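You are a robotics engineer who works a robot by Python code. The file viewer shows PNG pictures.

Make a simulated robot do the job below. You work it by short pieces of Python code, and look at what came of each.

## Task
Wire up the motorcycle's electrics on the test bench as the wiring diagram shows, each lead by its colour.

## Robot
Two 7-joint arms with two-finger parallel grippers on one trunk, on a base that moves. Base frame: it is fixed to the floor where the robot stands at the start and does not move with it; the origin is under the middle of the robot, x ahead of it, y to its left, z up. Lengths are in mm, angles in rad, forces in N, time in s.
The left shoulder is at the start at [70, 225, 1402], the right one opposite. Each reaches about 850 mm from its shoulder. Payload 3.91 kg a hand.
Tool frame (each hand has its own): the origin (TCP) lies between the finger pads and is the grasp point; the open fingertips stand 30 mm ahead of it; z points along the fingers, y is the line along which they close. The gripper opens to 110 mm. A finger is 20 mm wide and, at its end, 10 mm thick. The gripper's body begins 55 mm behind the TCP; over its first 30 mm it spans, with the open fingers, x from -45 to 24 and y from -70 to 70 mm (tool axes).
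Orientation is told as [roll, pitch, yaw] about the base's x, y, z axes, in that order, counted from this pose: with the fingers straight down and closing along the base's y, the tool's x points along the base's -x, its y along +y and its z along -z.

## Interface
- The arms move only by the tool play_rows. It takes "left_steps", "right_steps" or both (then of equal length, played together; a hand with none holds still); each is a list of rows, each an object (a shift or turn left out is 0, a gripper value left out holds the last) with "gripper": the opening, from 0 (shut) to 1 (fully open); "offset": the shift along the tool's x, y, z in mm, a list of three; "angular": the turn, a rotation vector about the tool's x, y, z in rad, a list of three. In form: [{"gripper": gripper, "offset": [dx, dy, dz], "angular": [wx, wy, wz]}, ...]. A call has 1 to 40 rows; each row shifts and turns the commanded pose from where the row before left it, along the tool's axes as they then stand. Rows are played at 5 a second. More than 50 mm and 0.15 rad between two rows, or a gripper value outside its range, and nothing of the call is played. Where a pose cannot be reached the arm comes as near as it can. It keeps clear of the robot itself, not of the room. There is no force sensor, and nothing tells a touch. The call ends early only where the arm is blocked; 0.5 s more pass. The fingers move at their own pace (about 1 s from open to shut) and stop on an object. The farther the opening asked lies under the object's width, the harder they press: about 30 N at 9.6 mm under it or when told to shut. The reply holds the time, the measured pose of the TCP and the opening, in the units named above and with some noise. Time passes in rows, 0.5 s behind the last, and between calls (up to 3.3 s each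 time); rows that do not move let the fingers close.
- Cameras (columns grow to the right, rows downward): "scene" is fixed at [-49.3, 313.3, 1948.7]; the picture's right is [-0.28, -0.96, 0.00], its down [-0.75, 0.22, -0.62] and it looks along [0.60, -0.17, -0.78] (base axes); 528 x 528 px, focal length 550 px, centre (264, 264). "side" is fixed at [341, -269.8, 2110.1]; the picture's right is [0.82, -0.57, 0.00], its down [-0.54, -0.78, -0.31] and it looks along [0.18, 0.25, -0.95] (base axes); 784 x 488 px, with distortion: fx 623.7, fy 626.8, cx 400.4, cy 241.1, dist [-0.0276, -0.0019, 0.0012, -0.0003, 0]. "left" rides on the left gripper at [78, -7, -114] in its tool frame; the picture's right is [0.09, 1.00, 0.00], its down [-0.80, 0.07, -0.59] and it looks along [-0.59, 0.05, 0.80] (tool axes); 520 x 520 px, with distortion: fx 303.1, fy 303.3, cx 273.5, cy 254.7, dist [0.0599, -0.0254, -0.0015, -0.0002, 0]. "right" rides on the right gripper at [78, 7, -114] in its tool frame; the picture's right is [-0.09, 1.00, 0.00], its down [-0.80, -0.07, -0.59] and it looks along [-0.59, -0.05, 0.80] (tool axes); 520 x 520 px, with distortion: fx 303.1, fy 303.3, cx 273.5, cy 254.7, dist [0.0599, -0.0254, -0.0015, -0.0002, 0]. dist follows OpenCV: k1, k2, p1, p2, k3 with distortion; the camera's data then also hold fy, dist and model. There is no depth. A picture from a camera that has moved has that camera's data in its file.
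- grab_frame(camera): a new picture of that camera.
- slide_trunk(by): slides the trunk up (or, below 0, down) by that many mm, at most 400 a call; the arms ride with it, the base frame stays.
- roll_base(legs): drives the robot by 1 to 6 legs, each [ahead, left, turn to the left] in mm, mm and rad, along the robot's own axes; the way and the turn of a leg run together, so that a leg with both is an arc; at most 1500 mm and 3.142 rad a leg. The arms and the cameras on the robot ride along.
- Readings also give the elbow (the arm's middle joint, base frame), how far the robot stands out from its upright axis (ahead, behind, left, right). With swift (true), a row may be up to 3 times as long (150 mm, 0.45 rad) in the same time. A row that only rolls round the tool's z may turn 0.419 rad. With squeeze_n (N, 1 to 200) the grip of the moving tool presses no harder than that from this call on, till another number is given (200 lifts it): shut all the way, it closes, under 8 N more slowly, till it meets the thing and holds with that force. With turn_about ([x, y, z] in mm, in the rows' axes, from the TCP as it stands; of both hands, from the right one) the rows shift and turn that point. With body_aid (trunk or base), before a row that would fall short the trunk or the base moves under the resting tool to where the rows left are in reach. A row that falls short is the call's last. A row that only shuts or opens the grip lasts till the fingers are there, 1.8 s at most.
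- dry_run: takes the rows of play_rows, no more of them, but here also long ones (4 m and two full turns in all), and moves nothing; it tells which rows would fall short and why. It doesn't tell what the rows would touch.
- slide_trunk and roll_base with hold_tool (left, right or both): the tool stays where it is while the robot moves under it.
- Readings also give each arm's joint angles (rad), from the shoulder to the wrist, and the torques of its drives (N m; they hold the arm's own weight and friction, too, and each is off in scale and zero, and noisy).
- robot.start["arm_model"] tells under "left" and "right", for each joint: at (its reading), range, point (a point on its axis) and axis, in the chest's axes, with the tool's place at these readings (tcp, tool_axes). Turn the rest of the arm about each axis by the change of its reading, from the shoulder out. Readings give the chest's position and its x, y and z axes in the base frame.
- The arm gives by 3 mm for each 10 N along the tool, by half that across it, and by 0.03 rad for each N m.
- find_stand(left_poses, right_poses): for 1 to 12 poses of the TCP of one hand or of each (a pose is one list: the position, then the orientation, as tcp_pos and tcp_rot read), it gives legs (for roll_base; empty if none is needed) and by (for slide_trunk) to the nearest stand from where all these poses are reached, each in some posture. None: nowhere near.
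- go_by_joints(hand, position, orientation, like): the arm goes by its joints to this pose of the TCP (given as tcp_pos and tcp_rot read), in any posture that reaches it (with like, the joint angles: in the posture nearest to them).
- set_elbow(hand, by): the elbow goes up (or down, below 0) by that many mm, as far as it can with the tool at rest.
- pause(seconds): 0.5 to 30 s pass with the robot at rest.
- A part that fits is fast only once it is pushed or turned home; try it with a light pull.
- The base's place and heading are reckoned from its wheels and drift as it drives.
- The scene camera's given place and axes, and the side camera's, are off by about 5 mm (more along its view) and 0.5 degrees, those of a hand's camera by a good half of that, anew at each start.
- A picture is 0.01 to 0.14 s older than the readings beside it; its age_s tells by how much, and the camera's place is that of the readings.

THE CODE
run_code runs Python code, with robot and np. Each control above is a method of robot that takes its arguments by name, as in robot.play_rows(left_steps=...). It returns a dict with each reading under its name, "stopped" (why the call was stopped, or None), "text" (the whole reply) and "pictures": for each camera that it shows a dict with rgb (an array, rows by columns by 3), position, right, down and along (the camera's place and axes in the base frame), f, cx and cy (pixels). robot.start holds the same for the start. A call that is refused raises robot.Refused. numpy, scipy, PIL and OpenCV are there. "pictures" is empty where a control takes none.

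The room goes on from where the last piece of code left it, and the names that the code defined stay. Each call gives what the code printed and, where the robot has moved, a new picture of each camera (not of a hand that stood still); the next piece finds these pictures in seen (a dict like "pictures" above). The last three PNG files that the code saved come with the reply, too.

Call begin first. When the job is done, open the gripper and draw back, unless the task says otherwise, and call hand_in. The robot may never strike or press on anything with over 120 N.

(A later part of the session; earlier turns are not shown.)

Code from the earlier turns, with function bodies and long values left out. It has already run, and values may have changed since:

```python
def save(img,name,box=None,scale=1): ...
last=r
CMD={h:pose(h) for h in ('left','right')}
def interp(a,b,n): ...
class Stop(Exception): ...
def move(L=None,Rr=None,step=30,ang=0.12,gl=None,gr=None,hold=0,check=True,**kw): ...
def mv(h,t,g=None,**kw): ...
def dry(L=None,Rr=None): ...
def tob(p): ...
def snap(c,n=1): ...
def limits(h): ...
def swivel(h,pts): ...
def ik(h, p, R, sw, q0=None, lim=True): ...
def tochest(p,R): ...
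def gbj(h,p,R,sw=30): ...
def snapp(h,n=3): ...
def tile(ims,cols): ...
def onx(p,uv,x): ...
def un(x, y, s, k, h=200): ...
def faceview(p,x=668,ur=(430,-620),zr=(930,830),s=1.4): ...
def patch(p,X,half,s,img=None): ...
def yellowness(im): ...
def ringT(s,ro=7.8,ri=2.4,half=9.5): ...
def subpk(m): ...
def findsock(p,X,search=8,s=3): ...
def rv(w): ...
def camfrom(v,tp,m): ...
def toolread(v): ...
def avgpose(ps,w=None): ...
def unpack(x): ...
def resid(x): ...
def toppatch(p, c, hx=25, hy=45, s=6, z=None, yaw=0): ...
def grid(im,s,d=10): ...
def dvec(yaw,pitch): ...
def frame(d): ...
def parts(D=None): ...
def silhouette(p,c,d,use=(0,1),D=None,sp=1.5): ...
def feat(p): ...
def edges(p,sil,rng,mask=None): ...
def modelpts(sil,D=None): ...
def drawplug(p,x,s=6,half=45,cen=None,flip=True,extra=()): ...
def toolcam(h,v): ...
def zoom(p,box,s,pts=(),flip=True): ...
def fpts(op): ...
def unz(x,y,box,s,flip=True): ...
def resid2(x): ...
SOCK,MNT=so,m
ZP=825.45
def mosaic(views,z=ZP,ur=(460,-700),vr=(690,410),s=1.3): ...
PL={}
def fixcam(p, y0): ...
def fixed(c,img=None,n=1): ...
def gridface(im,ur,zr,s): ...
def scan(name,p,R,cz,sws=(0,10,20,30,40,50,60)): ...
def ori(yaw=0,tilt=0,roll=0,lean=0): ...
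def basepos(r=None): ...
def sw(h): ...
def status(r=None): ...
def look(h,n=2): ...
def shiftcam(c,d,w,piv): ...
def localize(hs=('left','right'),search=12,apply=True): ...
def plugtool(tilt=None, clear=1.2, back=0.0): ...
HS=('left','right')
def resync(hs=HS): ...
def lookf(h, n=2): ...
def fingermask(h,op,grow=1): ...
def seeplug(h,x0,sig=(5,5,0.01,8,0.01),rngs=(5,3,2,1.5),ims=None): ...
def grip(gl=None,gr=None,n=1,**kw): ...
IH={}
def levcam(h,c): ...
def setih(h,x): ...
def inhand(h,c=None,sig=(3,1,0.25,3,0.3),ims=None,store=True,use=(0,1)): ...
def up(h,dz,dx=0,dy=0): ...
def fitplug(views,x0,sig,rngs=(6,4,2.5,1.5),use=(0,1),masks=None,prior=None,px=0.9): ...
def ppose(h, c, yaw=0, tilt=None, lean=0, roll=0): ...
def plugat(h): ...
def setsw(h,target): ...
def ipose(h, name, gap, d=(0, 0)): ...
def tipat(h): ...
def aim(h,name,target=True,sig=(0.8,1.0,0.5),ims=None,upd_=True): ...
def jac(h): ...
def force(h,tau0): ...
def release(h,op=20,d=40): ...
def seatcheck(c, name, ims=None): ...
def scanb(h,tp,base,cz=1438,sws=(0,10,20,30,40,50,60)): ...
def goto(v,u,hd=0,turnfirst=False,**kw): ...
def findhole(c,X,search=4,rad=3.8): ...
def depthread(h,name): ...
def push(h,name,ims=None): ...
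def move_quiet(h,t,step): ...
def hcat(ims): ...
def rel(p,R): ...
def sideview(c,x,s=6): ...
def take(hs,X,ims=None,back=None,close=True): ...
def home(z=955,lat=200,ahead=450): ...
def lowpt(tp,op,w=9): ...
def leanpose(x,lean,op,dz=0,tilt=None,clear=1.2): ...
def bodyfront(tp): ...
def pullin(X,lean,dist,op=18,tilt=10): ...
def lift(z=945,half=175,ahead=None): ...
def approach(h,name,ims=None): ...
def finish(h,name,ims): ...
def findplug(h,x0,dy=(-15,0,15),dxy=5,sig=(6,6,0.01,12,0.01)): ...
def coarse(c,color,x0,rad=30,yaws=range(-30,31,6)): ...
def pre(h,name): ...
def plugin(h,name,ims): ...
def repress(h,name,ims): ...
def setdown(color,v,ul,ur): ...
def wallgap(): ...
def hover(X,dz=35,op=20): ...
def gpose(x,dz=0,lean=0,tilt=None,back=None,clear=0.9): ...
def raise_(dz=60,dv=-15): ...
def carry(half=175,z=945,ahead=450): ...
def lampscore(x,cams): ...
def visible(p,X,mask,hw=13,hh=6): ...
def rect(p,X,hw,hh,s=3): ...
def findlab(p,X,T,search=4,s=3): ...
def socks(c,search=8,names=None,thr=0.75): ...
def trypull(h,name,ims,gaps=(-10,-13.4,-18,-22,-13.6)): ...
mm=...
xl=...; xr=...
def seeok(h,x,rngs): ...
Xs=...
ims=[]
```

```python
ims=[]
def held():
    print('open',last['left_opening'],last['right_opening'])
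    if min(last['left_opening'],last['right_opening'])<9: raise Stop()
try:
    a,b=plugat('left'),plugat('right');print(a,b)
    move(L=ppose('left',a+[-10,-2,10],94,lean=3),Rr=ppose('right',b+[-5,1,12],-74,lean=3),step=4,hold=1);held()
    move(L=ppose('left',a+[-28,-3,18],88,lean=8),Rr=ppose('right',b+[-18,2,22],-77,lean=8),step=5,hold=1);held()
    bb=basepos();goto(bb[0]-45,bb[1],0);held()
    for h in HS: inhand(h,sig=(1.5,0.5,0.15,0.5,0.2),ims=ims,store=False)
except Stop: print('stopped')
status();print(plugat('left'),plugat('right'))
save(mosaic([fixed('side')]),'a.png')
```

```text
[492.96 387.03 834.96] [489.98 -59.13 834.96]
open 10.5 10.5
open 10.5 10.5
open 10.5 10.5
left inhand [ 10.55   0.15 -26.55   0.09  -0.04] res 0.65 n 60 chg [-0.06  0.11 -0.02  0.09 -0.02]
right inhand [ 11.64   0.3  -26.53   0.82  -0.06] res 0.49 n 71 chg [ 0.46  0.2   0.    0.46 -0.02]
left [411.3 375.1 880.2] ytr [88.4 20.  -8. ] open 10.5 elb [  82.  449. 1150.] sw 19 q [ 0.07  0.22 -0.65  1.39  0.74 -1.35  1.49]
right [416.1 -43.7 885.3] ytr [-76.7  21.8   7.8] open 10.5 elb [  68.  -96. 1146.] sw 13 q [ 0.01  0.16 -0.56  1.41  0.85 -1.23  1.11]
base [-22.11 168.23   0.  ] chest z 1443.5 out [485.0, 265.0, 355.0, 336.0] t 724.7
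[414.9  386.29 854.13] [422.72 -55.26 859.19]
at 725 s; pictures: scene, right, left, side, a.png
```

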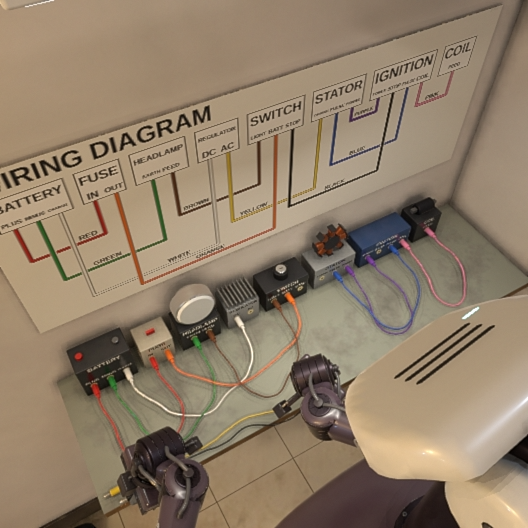

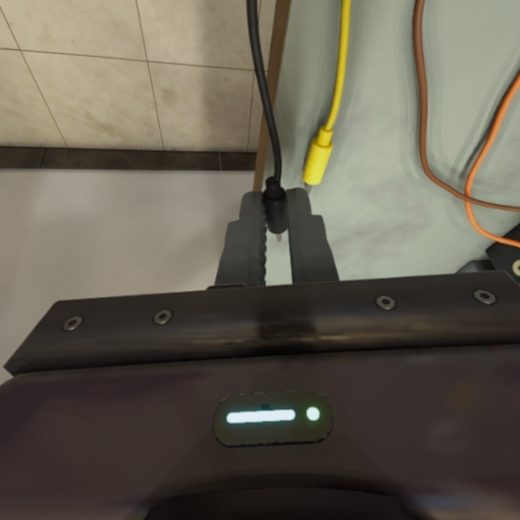

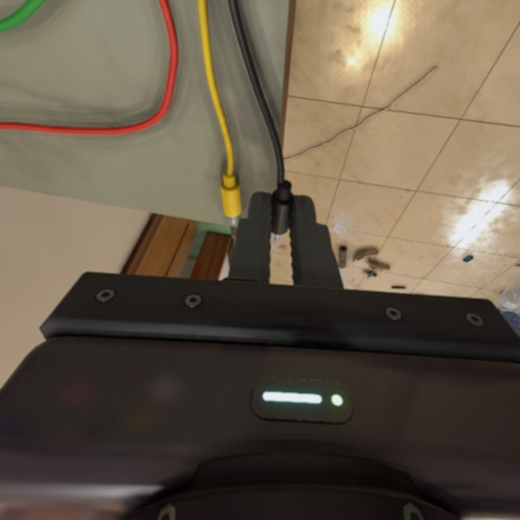

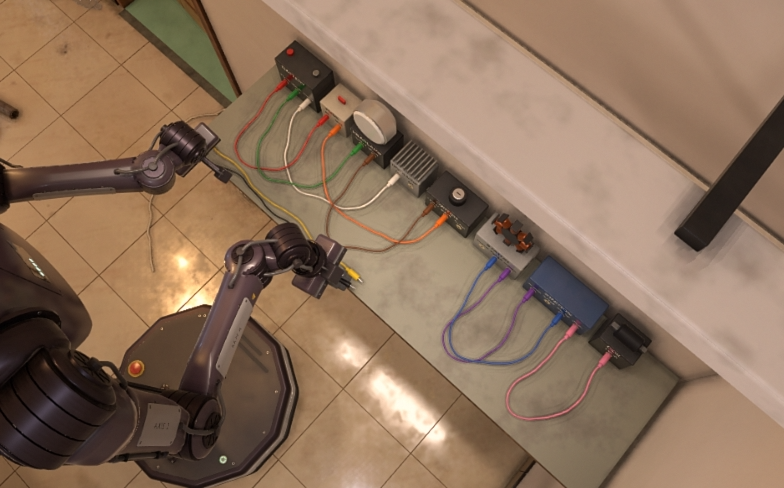

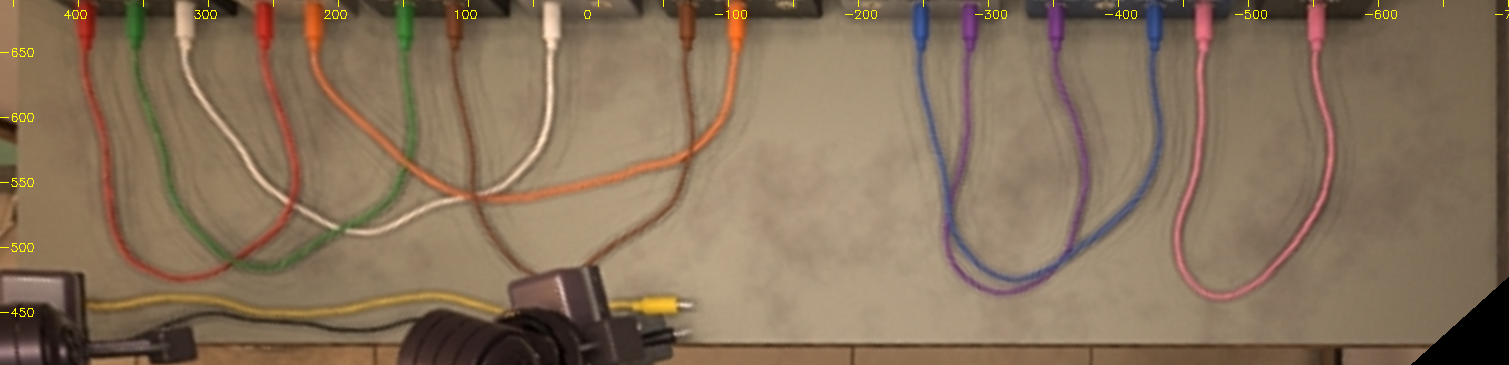

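```python
ims=[]
try:
    a,b=plugat('left'),plugat('right')
    move(L=ppose('left',a+[0,-3,35],82,lean=12),Rr=ppose('right',b+[-3,3,30],-76,lean=12),step=10,hold=1);held()
    carry();held()
    setsw('right',15)
    goto(40,-215,0);wallgap()
    goto(125,-215,0)
    localize(search=16);localize(search=5);wallgap()
    for h in HS: inhand(h,sig=(1,0.5,0.2,0.4,0.2),ims=ims,store=False)
except Stop: print('stopped')
status();print(plugat('left'),plugat('right'))
if ims: save(hcat(ims),'a.png')
```

```text
open 10.5 10.5
open 10.5 10.5
setsw right dz -5.7 [-0.17  0.28 -0.48  1.86  0.48 -1.24  0.34] 0.0 0.65
 now 19 [465.0, 265.0, 419.0, 388.0]
wall gap 85
loc [-0.92  1.05 -8.94] n [6, 3] hand z [0.14 0.17] max res 1.8
loc [-0.15 -0.26 -0.09] n [7, 3] hand z [-0.04  0.19] max res 1.2
wall gap 89
left inhand [ 10.43   0.43 -26.55   0.25  -0.03] res 0.94 n 65 chg [-0.18  0.39 -0.02  0.26 -0.01]
right inhand [ 11.69   0.14 -26.53   0.28  -0.06] res 0.47 n 67 chg [ 0.51  0.04  0.   -0.08 -0.02]
left [565.2 -47.1 969.1] ytr [14.4 25.  -0.1] open 10.5 elb [ 186.  132. 1169.] sw 27 q [-0.1   0.44 -0.56  1.87  0.11 -1.27  0.82]
right [ 561.  -389.4  968.4] ytr [-15.4  24.8   0. ] open 10.5 elb [ 162. -531. 1157.] sw 19 q [-0.16  0.34 -0.5   1.87  0.35 -1.25  0.5 ]
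base [ 122.08 -211.91   -0.01] chest z 1444.2 out [466.0, 265.0, 419.0, 389.0] t 735.8
[577.3  -43.22 943.8 ] [ 574.21 -393.52  942.7 ]
at 736 s; pictures: scene, right, left, side, a.png
```

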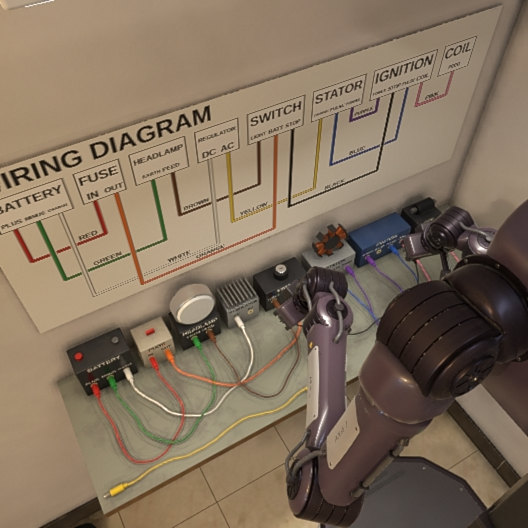

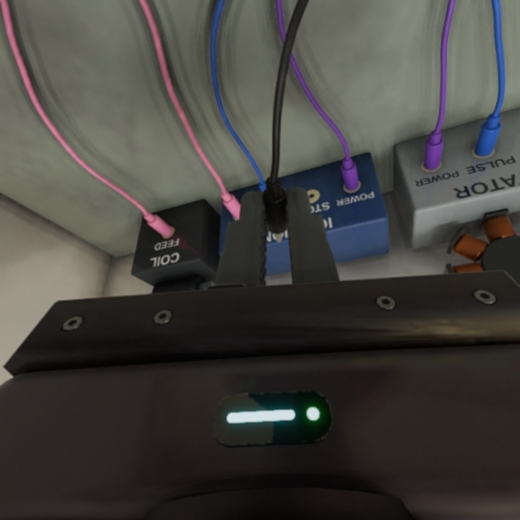

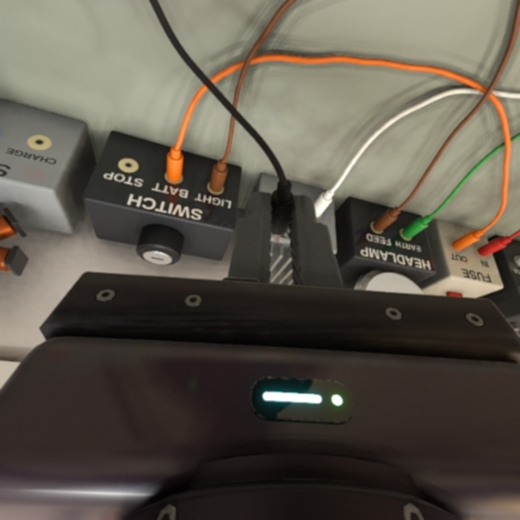

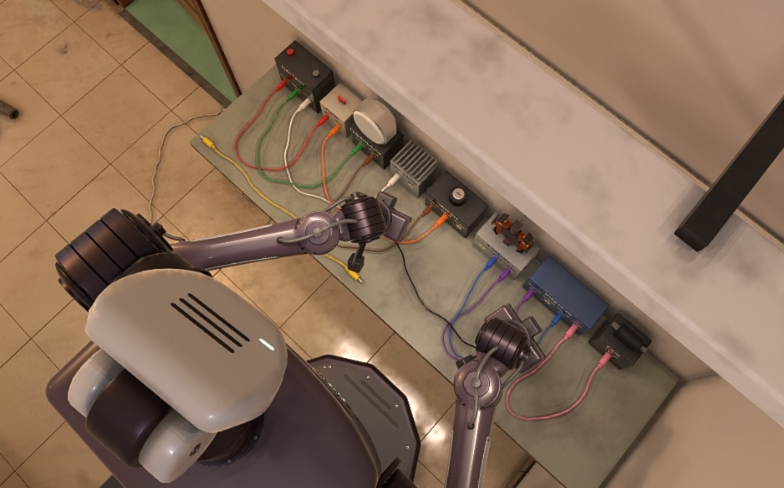

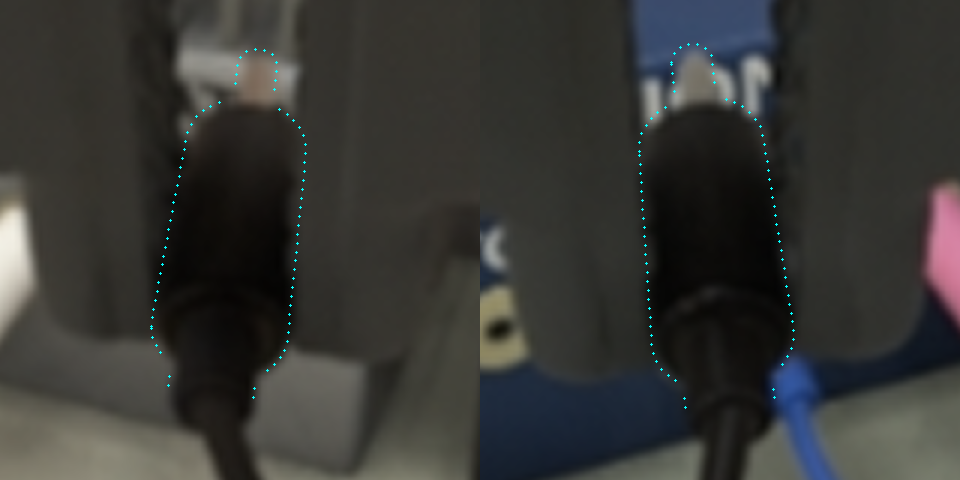

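```python
ims=[]
IH['left']=np.array([10.6,0.12,-26.55,0,-0.03]);IH['right']=np.array([11.3,0.1,-26.55,0.2,-0.05])
def approach2(h,name,ims):
    inhand(h,sig=(1,0.5,0.2,0.25,0.2),store=False)
    aim(h,name,sig=(1.2,1.5,0.7),ims=ims)
    mv(h,ipose(h,name,10),step=5,hold=2);aim(h,name,ims=ims)
    mv(h,ipose(h,name,7),step=3,hold=2);aim(h,name,sig=(.5,.8,.4),ims=ims)
    mv(h,ipose(h,name,3),step=3,hold=2);aim(h,name,target=False,sig=(.4,.5,.3),ims=ims)
try:
    move(Rr=pre('right','IG_STOP'),L=[ppose('left',[585,-85,950],10,tilt=24),ppose('left',[590,-85,945],5,tilt=23)],step=15,hold=2)
    wallgap()
    approach2('right','IG_STOP',ims)
except Stop: print('stopped')
status()
if ims: save(hcat(ims),'a.png')
```

```text
wall gap 163
right inhand [ 11.26   0.44 -26.58   0.33  -0.07] res 0.38 n 61 chg [-0.04  0.34 -0.03  0.13 -0.02]
right IG_STOP corr [0.32 1.46 0.38] read [-0.16  0.6   0.61] n 1 hole 0.99 maxres 1.0 tip-sock [-19.71   1.31   0.32]
right IG_STOP corr [-0.61 -0.58 -0.24] read [-1.06 -2.25  0.31] n 2 hole 0.98 maxres 0.8 tip-sock [-10.65  -0.77  -0.3 ]
right IG_STOP corr [-0.    0.12  0.39] read [ 0.52 -1.43  1.26] n 2 hole 0.98 maxres 1.2 tip-sock [-6.94  0.14  0.48]
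right IG_STOP corr [ 0.12  0.02 -0.09] read [-0.8  -0.4  -1.23] n 1 hole None maxres 1.6 tip-sock [-2.82  0.03 -0.01]
left [578.7 -87.4 971.1] ytr [ 4.7 23.1 -0.1] open 10.5 elb [ 199.  102. 1157.] sw 20 q [-0.05  0.34 -0.54  1.82 -0.01 -1.28  0.72]
right [ 635.2 -388.3  881.2] ytr [-0.4 20.2  0.2] open 10.5 elb [ 226. -459. 1149.] sw 9 q [ 0.04  0.1  -0.23  1.37 -0.04 -1.04  0.29]
base [ 121.89 -211.85   -0.01] chest z 1444.2 out [536.0, 265.0, 387.0, 309.0] t 741.4
at 741 s; pictures: scene, right, left, side, a.png
```

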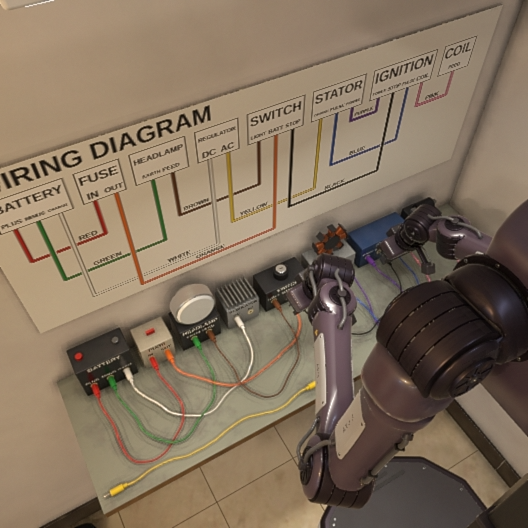

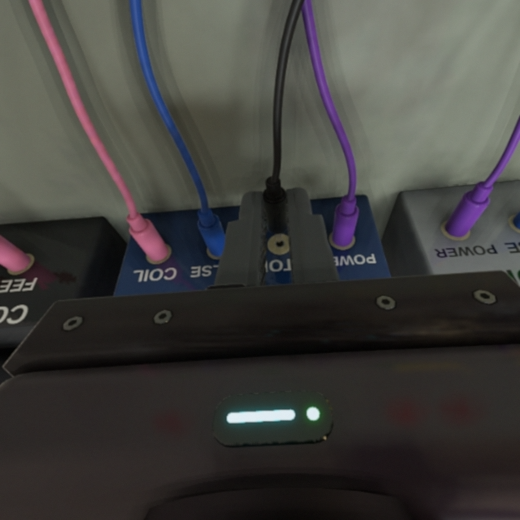

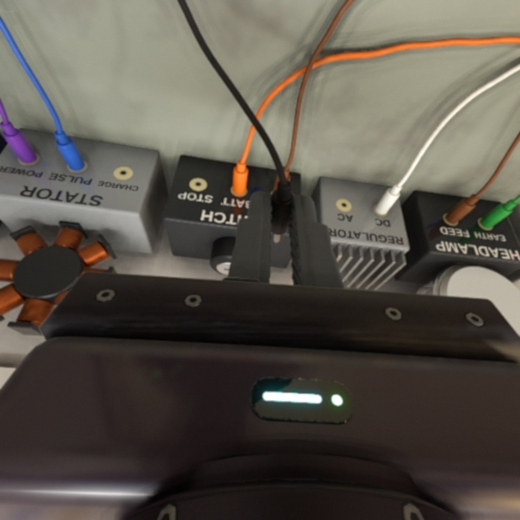

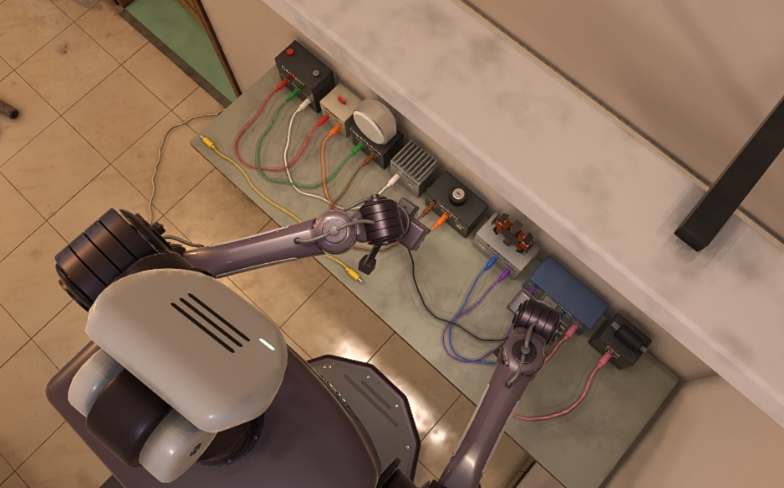

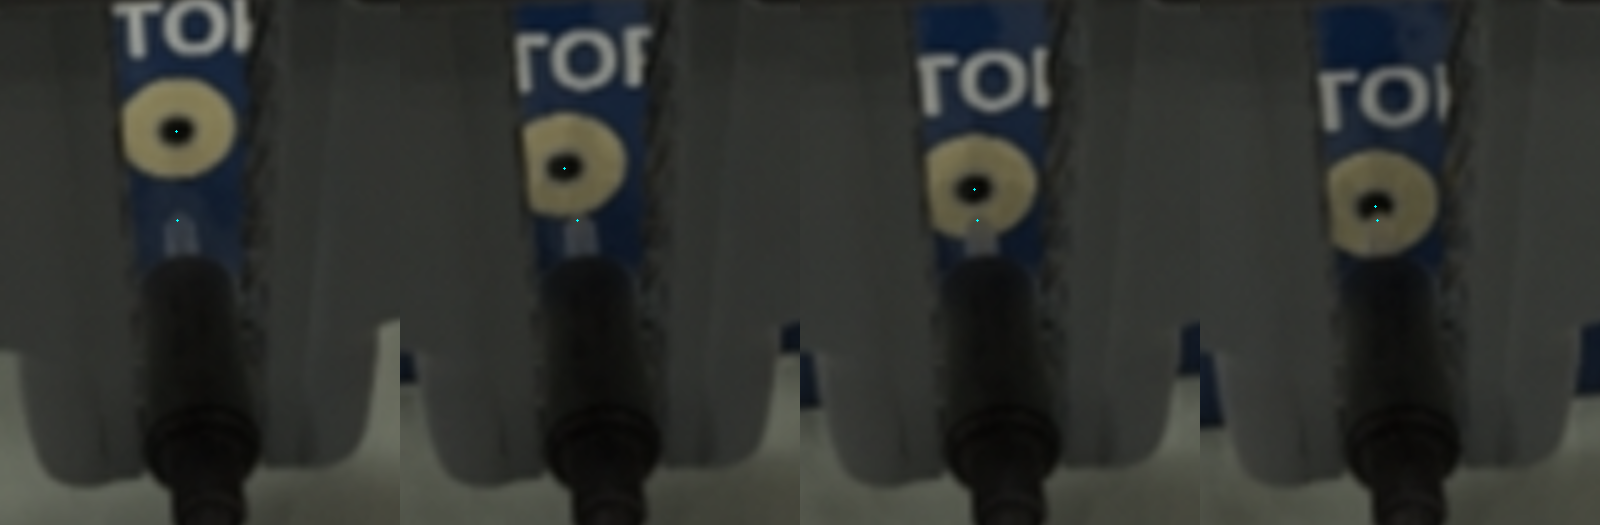

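```python
ims=[]
try:
    IH['right'][1]=-0.05;IH['right'][3]=0
    finish('right','IG_STOP',ims)
except Stop: print('stopped')
status()
if ims: save(hcat(ims),'a.png')
```

```text
gap -0.5 depth 2.2 side [-0.1  1.1] F [ 2.4 -0.1 -2. ] slip 0.2
 gap -6.0 depth 4.7 side [-0.1  0.4] F [ 7.6  0.8 -4.7] slip 0.3
 gap -13.0 depth 10.0 side [-1.5  1. ] F [12.6  0.9 -6.2] slip 0.4
 gap -19.0 depth 14.6 side [-0.9  1. ] F [14.9  1.7 -7.7] slip -0.6
 gap -21.0 depth 14.3 side [-1.7  0.1] F [19.8  2.  -8.7] slip -0.6
 gap -14.2 depth 14.4 side [-0.4  0.7] F [ 4.4  1.1 -2. ] slip -0.6
open 10.5 19.3
IG_STOP body gap 0.15 dy -0.24 [ 0.13 -0.02] res 0.34 64 3
left [578.4 -88.3 971.3] ytr [ 4.7 23.1 -0.1] open 10.5 elb [ 200.  100. 1156.] sw 20 q [-0.05  0.34 -0.54  1.82 -0.01 -1.28  0.72]
right [ 638.1 -389.5  924.7] ytr [-0.2 19.9 -0.1] open 19.3 elb [ 218. -464. 1145.] sw 8 q [ 0.03  0.1  -0.21  1.5  -0.06 -1.17  0.28]
base [ 121.86 -211.95   -0.01] chest z 1443.2 out [538.0, 265.0, 387.0, 309.0] t 749.8
at 750 s; pictures: scene, right, side, a.png
```

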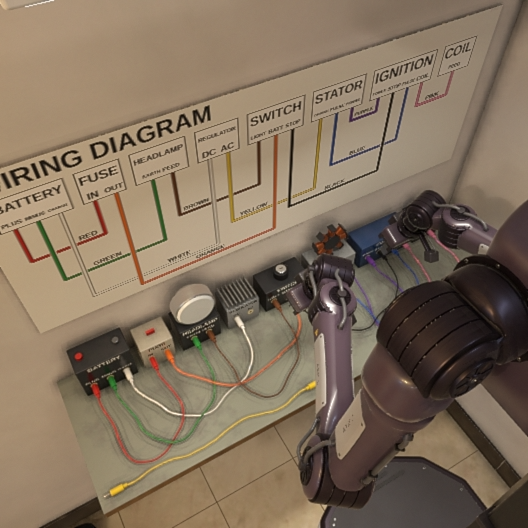

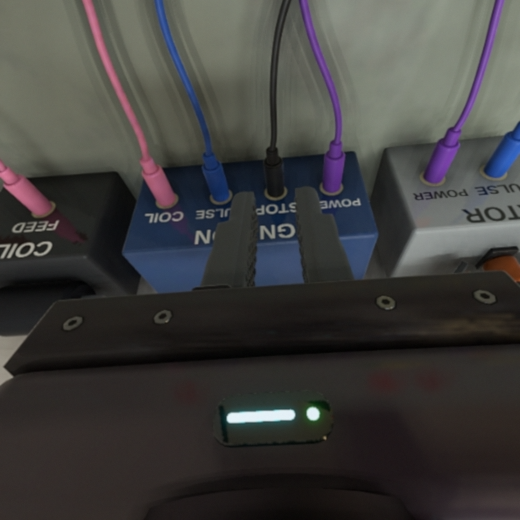

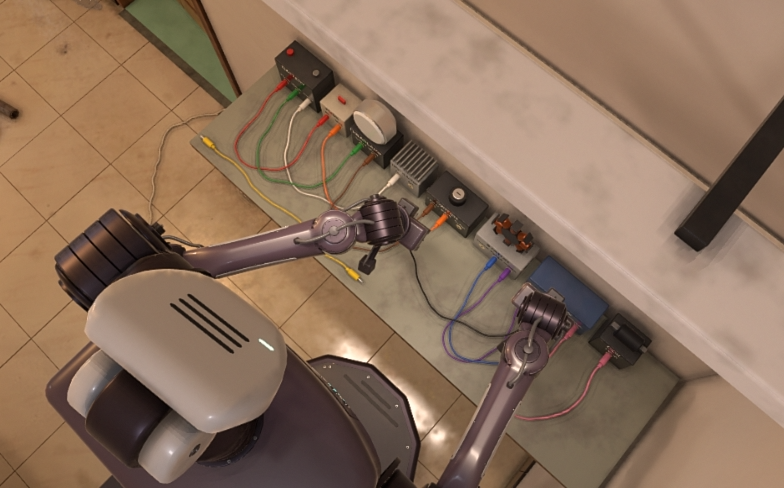

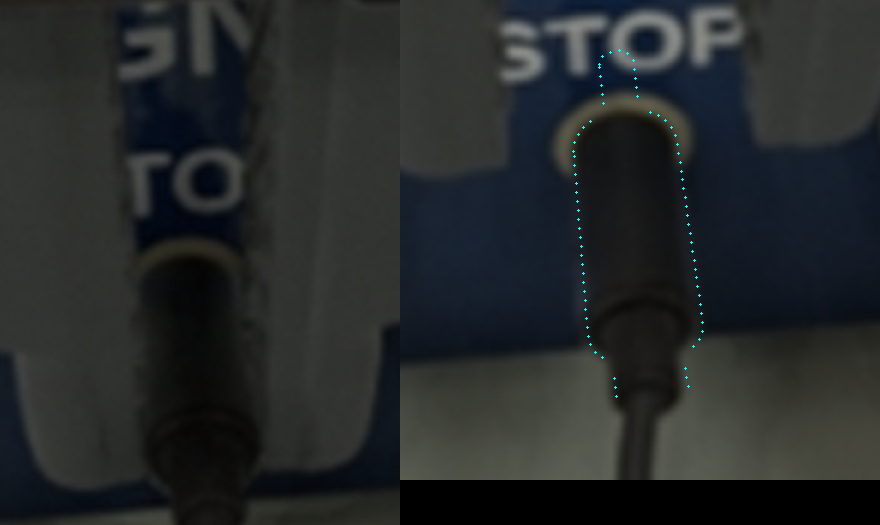

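```python
ims=[]
try:
    c=look('right',3)
    for n in ('IG_POWER','IG_PULSE','IG_COIL'): seatcheck(c,n)
    move(Rr=[([590,-404,965],ori(0,22)),([500,-450,975],ori(0,27))],step=25);wallgap()
    yB=SOCK['SW_STOP'][1]
    mv('left',[ppose('left',[597,yB,945],0,tilt=24),ppose('left',[619,yB,890],0,tilt=21),ipose('left','SW_STOP',20)],step=15,hold=2)
    approach2('left','SW_STOP',ims)
except Stop: print('stopped')
status()
if ims: save(hcat(ims),'a.png')
```

```text
IG_POWER body gap 0.39 dy 0.11 [ 0.07 -0.03] res 0.33 67 3
IG_PULSE body gap 0.63 dy 0.09 [-0.1  -0.03] res 0.37 65 3
IG_COIL body gap 0.60 dy 0.18 [-0.68 -0.02] res 0.44 69 3
wall gap 159
left inhand [ 10.83   0.13 -26.58  -0.01  -0.04] res 0.95 n 52 chg [ 0.23  0.01 -0.03 -0.01 -0.01]
left SW_STOP corr [ 0.32 -0.12 -0.31] read [ 0.3   0.7  -0.49] n 2 hole 0.77 maxres 0.4 tip-sock [-19.55  -0.14  -0.14]
left SW_STOP corr [0.83 0.27 0.25] read [0.11 0.1  0.98] n 5 hole 0.83 maxres 1.0 tip-sock [-9.31  0.19  0.06]
left SW_STOP corr [-0.92 -0.93  0.61] read [-1.21 -1.5   0.7 ] n 6 hole 0.97 maxres 1.8 tip-sock [-7.82 -0.92  0.75]
left SW_STOP corr [ 0.16  0.07 -0.2 ] read [-0.28 -0.2   0.65] n 4 hole None maxres 1.2 tip-sock [-2.85 -0.14 -0.22]
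left [ 637.9 -149.7  881.8] ytr [-0.2 20.1 -0.2] open 10.5 elb [ 275.   35. 1154.] sw 18 q [ 0.22  0.12 -0.63  1.24 -0.04 -1.07  0.68]
right [ 498.7 -450.5  974.5] ytr [-0.1 26.7 -0.1] open 19.3 elb [  55. -479. 1179.] sw 10 q [-0.55  0.14  0.01  2.08 -0.18 -1.06  0.26]
base [ 121.89 -211.85   -0.01] chest z 1443.8 out [537.0, 265.0, 323.0, 320.0] t 758.6
at 759 s; pictures: scene, right, left, side, a.png
```

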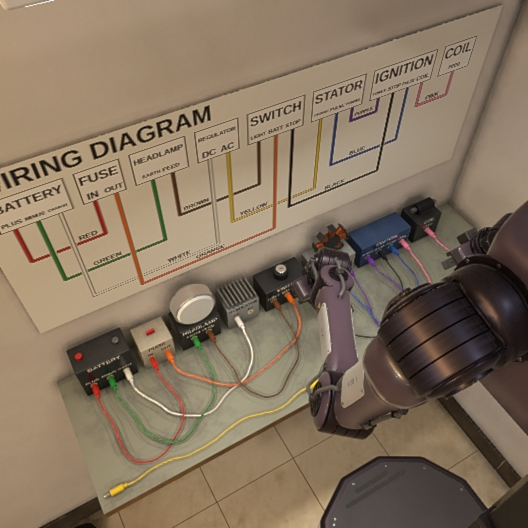

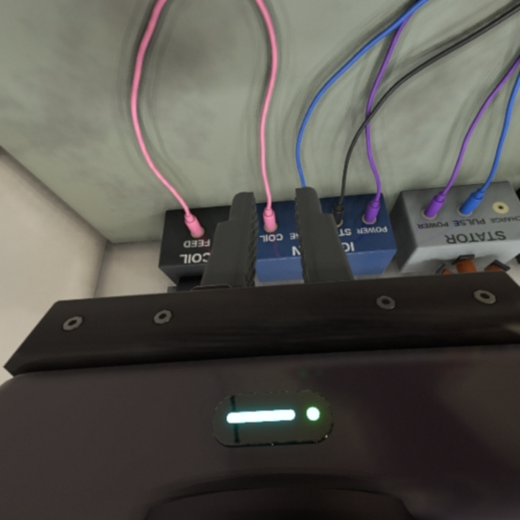

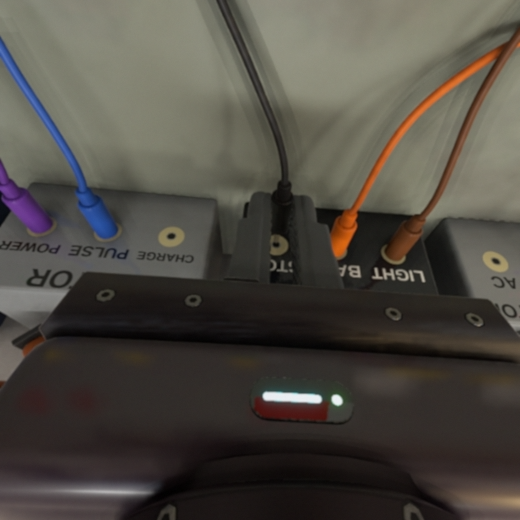

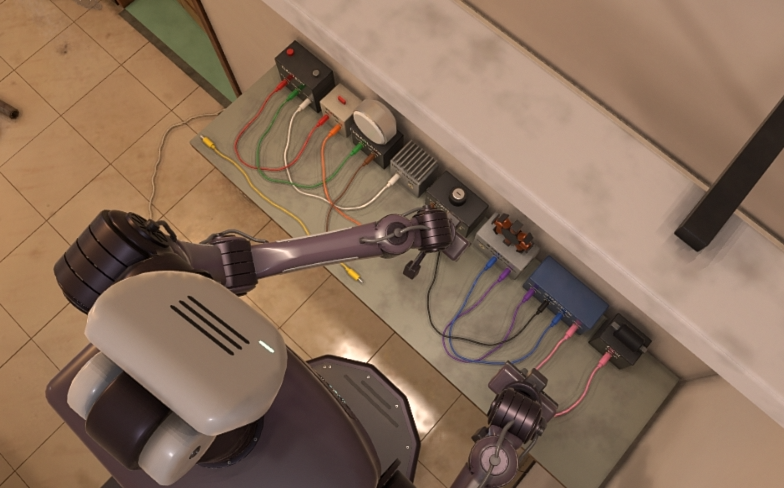

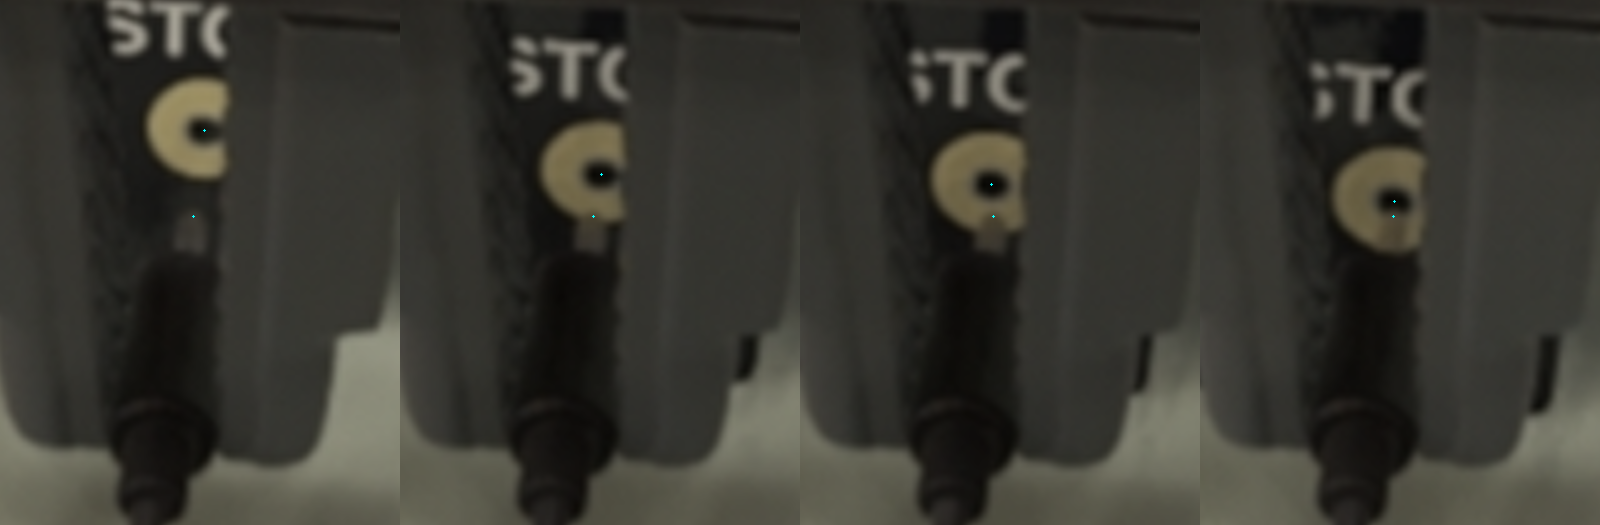

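```python
ims=[]
try:
    finish('left','SW_STOP',ims)
except Stop: print('stopped')
status()
if ims: save(hcat(ims),'a.png')
```

```text
gap -0.5 depth 2.1 side [ 1.1 -0. ] F [ 1.4 -1.1 -2.1] slip 0.1
 gap -6.0 depth 5.8 side [-0.4 -0.6] F [ 8.1 -1.2 -7. ] slip 0.2
 gap -13.0 depth 8.8 side [ 0.1 -0.3] F [12.7 -1.  -5.4] slip -0.5
 gap -19.0 depth 13.2 side [ 0.7 -0.3] F [12.5 -1.4 -5.4] slip -1.0
 gap -21.0 depth 13.2 side [ 0.7 -0.3] F [17.7 -1.6 -7.5] slip -1.0
 gap -14.6 depth 13.3 side [ 0.9 -1.2] F [ 5.6 -0.9 -4. ] slip -1.0
open 19.6 19.3
SW_STOP body gap 0.40 dy 0.51 [-1.27 -0.01] res 0.29 51 7
left [ 639.9 -149.2  923.9] ytr [-0.3 19.9  0.2] open 19.6 elb [ 272.   41. 1155.] sw 17 q [ 0.2   0.13 -0.6   1.39 -0.06 -1.19  0.67]
right [ 499.  -451.2  974.9] ytr [-0.1 26.8 -0.1] open 19.3 elb [  55. -479. 1180.] sw 10 q [-0.55  0.14  0.01  2.08 -0.18 -1.06  0.26]
base [ 121.86 -211.95   -0.01] chest z 1444.0 out [539.0, 265.0, 326.0, 320.0] t 767.2
at 767 s; pictures: scene, left, side, a.png
```

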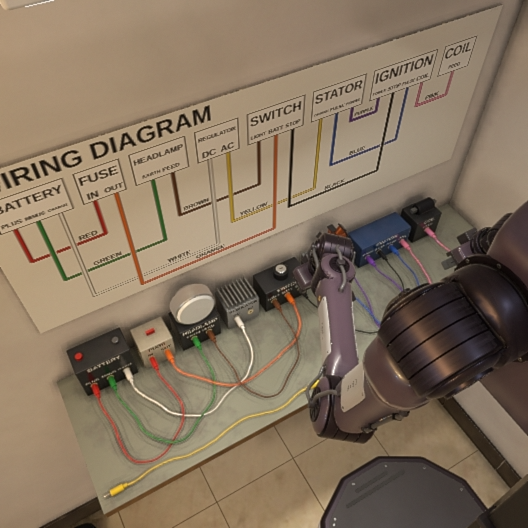

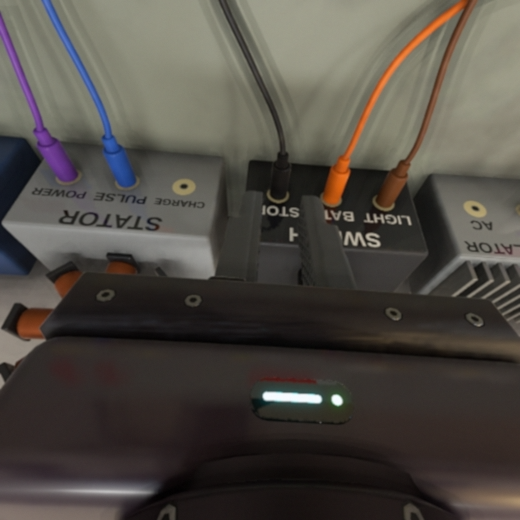

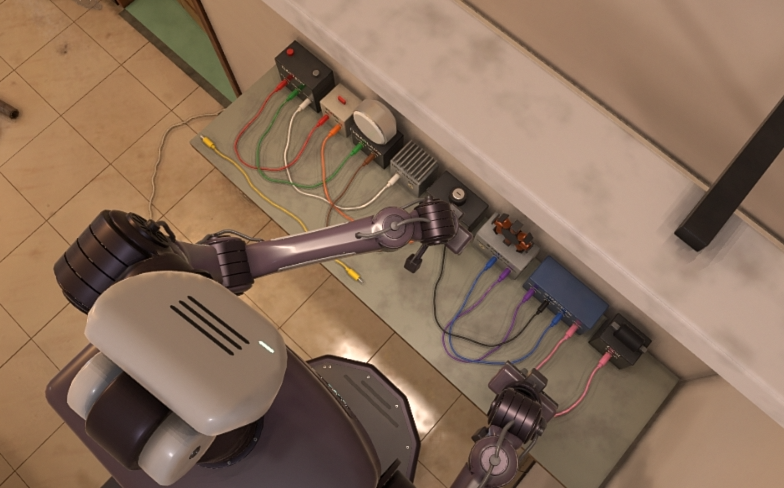

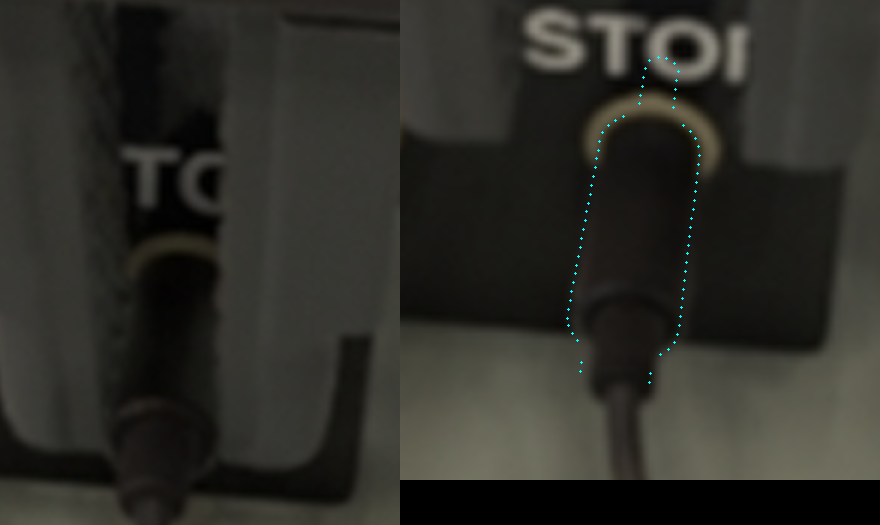

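```python
ims=[]
try:
    move(L=[([590,-130,958],ori(0,23)),rel([450,200,955],ori(15,25))],Rr=[([520,-440,970],ori(0,26)),rel([450,-200,955],ori(-15,25))],step=25)
    wallgap()
    goto(-5,182,0)
    setsw('right',24)
    localize(search=16);localize(search=5)
    status()
    print(PL['yellow',0],PL['yellow',1])
    X=[PL['yellow',0].copy(),PL['yellow',1].copy()]
    hover(X,30,18)
    Xs={}
    for k,h in enumerate(HS):
        Xs[h],im=findplug(h,X[k]);ims.append(im)
except Stop: print('stopped')
status()
if ims: save(hcat(ims),'a.png')
```

```text
wall gap 122
setsw right dz 10.3 [-0.16  0.38 -0.39  1.83  0.04 -1.2   0.74] 0.0 0.69
 now 19 [475.0, 265.0, 411.0, 382.0]
loc [-0.04 -4.36  1.29] n [4, 2] hand z [ 0.24 -0.08] max res 0.6
loc [-0.43 -0.14 -0.11] n [4, 3] hand z [0.27 0.2 ] max res 0.9
left [442.9 380.6 954.8] ytr [15.1 24.8  0.3] open 19.6 elb [  40.  518. 1167.] sw 26 q [-0.14  0.41 -0.42  1.83  0.02 -1.21  0.79]
right [445.5 -17.6 954.7] ytr [-14.7  24.9   0.1] open 19.3 elb [  29. -128. 1160.] sw 19 q [-0.18  0.32 -0.37  1.83  0.17 -1.2   0.56]
base [ -5.15 182.63   0.01] chest z 1443.4 out [475.0, 265.0, 411.0, 382.0] t 773.9
[454.73 411.74 825.45  90.75  -0.  ] [455.32 -49.88 825.45 -88.24  -0.  ]
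left found [454.93 412.35 825.45  90.96  -0.  ] score 0.141 res 0.10 n 68
right found [457.   -49.76 825.45 -88.5   -0.  ] score 0.142 res 0.19 n 74
left [452.8 399.  882.3] ytr [90.8 19.9 -7.8] open 17.7 elb [ 116.  437. 1147.] sw 13 q [ 0.12  0.13 -0.55  1.3   0.85 -1.31  1.32]
right [451.  -40.6 882.5] ytr [-88.2  20.2   8.2] open 18.5 elb [ 106.  -51. 1145.] sw 5 q [ 0.08  0.06 -0.46  1.3   0.97 -1.22  1.09]
base [ -5.15 182.63   0.01] chest z 1443.3 out [509.0, 265.0, 328.0, 302.0] t 777.8
at 778 s; pictures: scene, right, left, side, a.png
```

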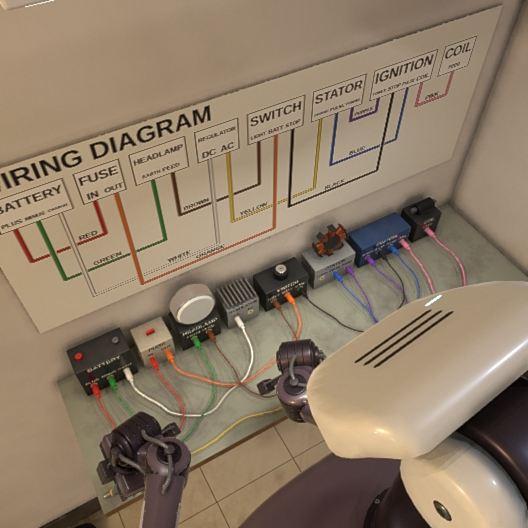

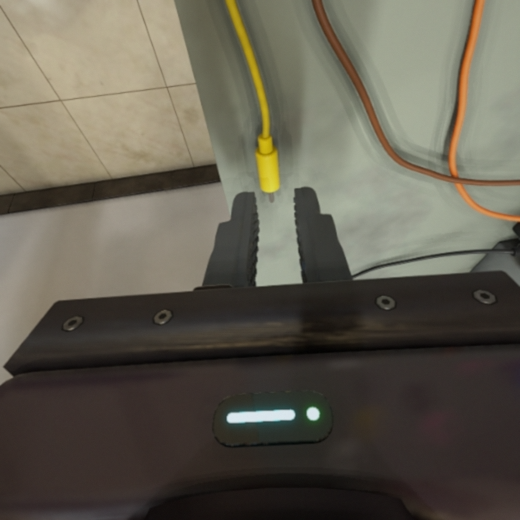

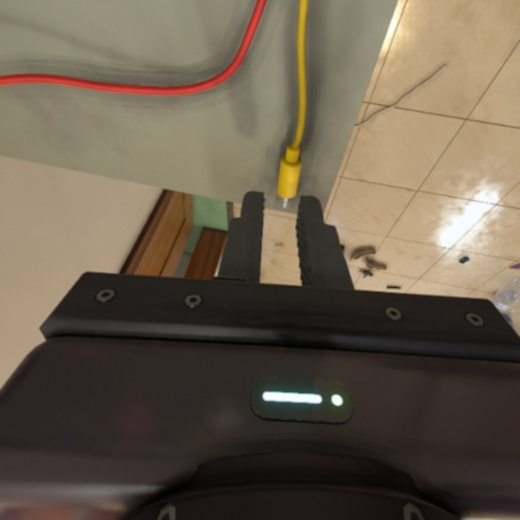

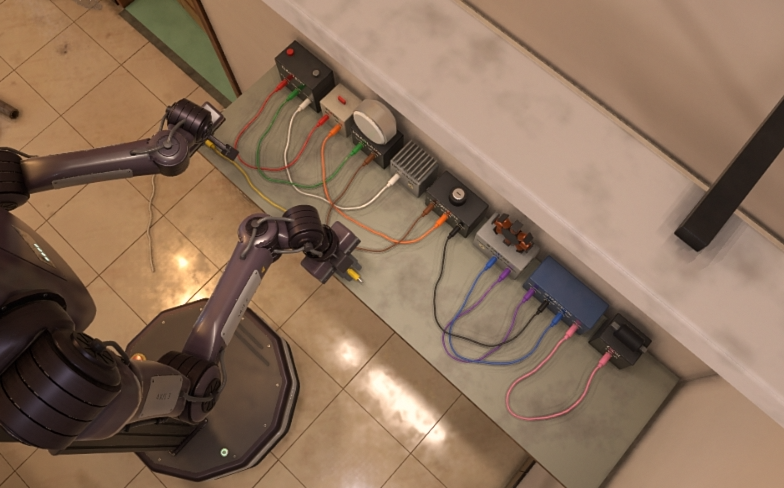

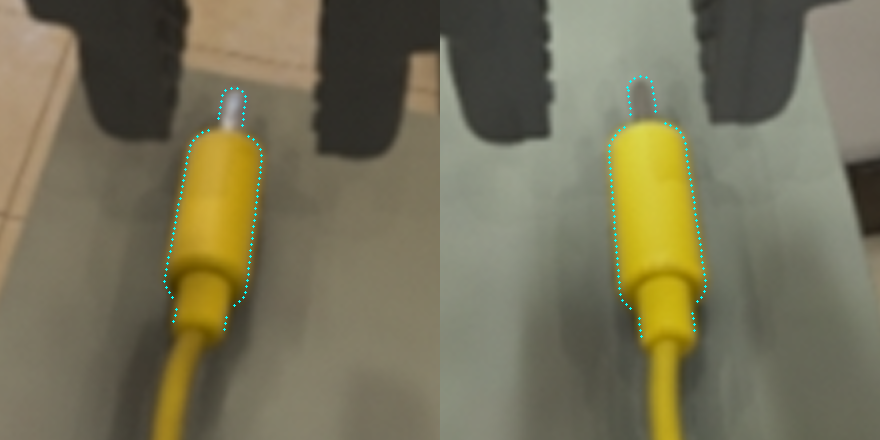

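```python
ims=[]
try:
    mm(13,8)
    for h in HS: Xs[h]=seeok(h,Xs[h],(4,2.5,1.5))
    mm(3,4)
    for h in HS: Xs[h]=seeok(h,Xs[h],(3,2,1.5))
    mm(-0.6,2)
    for h in HS:
        Xs[h]=seeok(h,Xs[h],(3,2,1.5));setih(h,Xs[h]);print(IH[h]);IH[h][2]=min(IH[h][2],-26.4)
    grip(0,0,n=3)
    for h in HS:
        IH[h][1]=0;IH[h][3]=0;inhand(h,sig=(1.5,0.5,0.15,0.5,0.2),ims=ims)
    for dz in (4,6):
        move(L=(CMD['left'][0]+[0,-1,dz],None),Rr=(CMD['right'][0]+[0,1,dz],None),step=2,hold=2);held()
    for h in HS: inhand(h,sig=(1.5,0.5,0.15,0.5,0.2),ims=ims,store=False)
except Stop: print('stopped')
status()
if ims: save(hcat(ims),'a.png')
```

```text
left plug [454.13 412.83 825.45  90.9   -0.  ] res 0.22 n 68 moved [-0.8   0.48 -0.06]
right plug [455.49 -49.98 825.45 -88.71  -0.  ] res 0.11 n 73 moved [-1.5  -0.23 -0.22]
left plug [453.75 412.11 825.45  91.04  -0.  ] res 0.18 n 67 moved [-0.39 -0.71  0.14]
right plug [455.43 -50.35 825.45 -88.58  -0.  ] res 0.10 n 71 moved [-0.06 -0.37  0.13]
left plug [454.11 411.3  825.45  91.11  -0.  ] res 0.22 n 68 moved [ 0.36 -0.81  0.07]
[  9.3   -0.17 -26.31   0.05  -0.02]
right plug [455.98 -48.64 825.45 -88.61  -0.  ] res 0.16 n 72 moved [ 0.56  1.72 -0.03]
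[  8.46   0.56 -25.81  -0.    -0.02]
open 10.6 10.3
left inhand [  9.82   0.17 -26.4    0.35  -0.01] res 0.36 n 67 chg [0.53 0.17 0.   0.35 0.01]
right inhand [  9.35  -0.14 -26.42  -0.18  -0.05] res 0.40 n 75 chg [ 0.89 -0.14 -0.02 -0.18 -0.02]
open 10.6 10.3
open 10.6 10.3
left inhand [  9.68   0.21 -26.41   0.54  -0.02] res 0.32 n 67 chg [-0.14  0.04 -0.01  0.18 -0.  ]
right inhand [  8.82  -0.1  -26.45  -0.31  -0.05] res 0.43 n 73 chg [-0.53  0.03 -0.03 -0.13 -0.  ]
left [454.9 399.  860.1] ytr [91.  19.9 -0.2] open 10.6 elb [ 139.  419. 1152.] sw 10 q [ 0.2   0.07 -0.52  1.12  0.79 -1.37  1.31]
right [454.3 -37.5 860.7] ytr [-88.7  20.1  -0.1] open 10.3 elb [ 139.  -42. 1155.] sw 4 q [ 0.2   0.02 -0.45  1.09  0.94 -1.29  1.08]
base [ -5.15 182.63   0.01] chest z 1442.6 out [518.0, 265.0, 310.0, 290.0] t 785.2
at 785 s; pictures: scene, right, left, side, a.png
```

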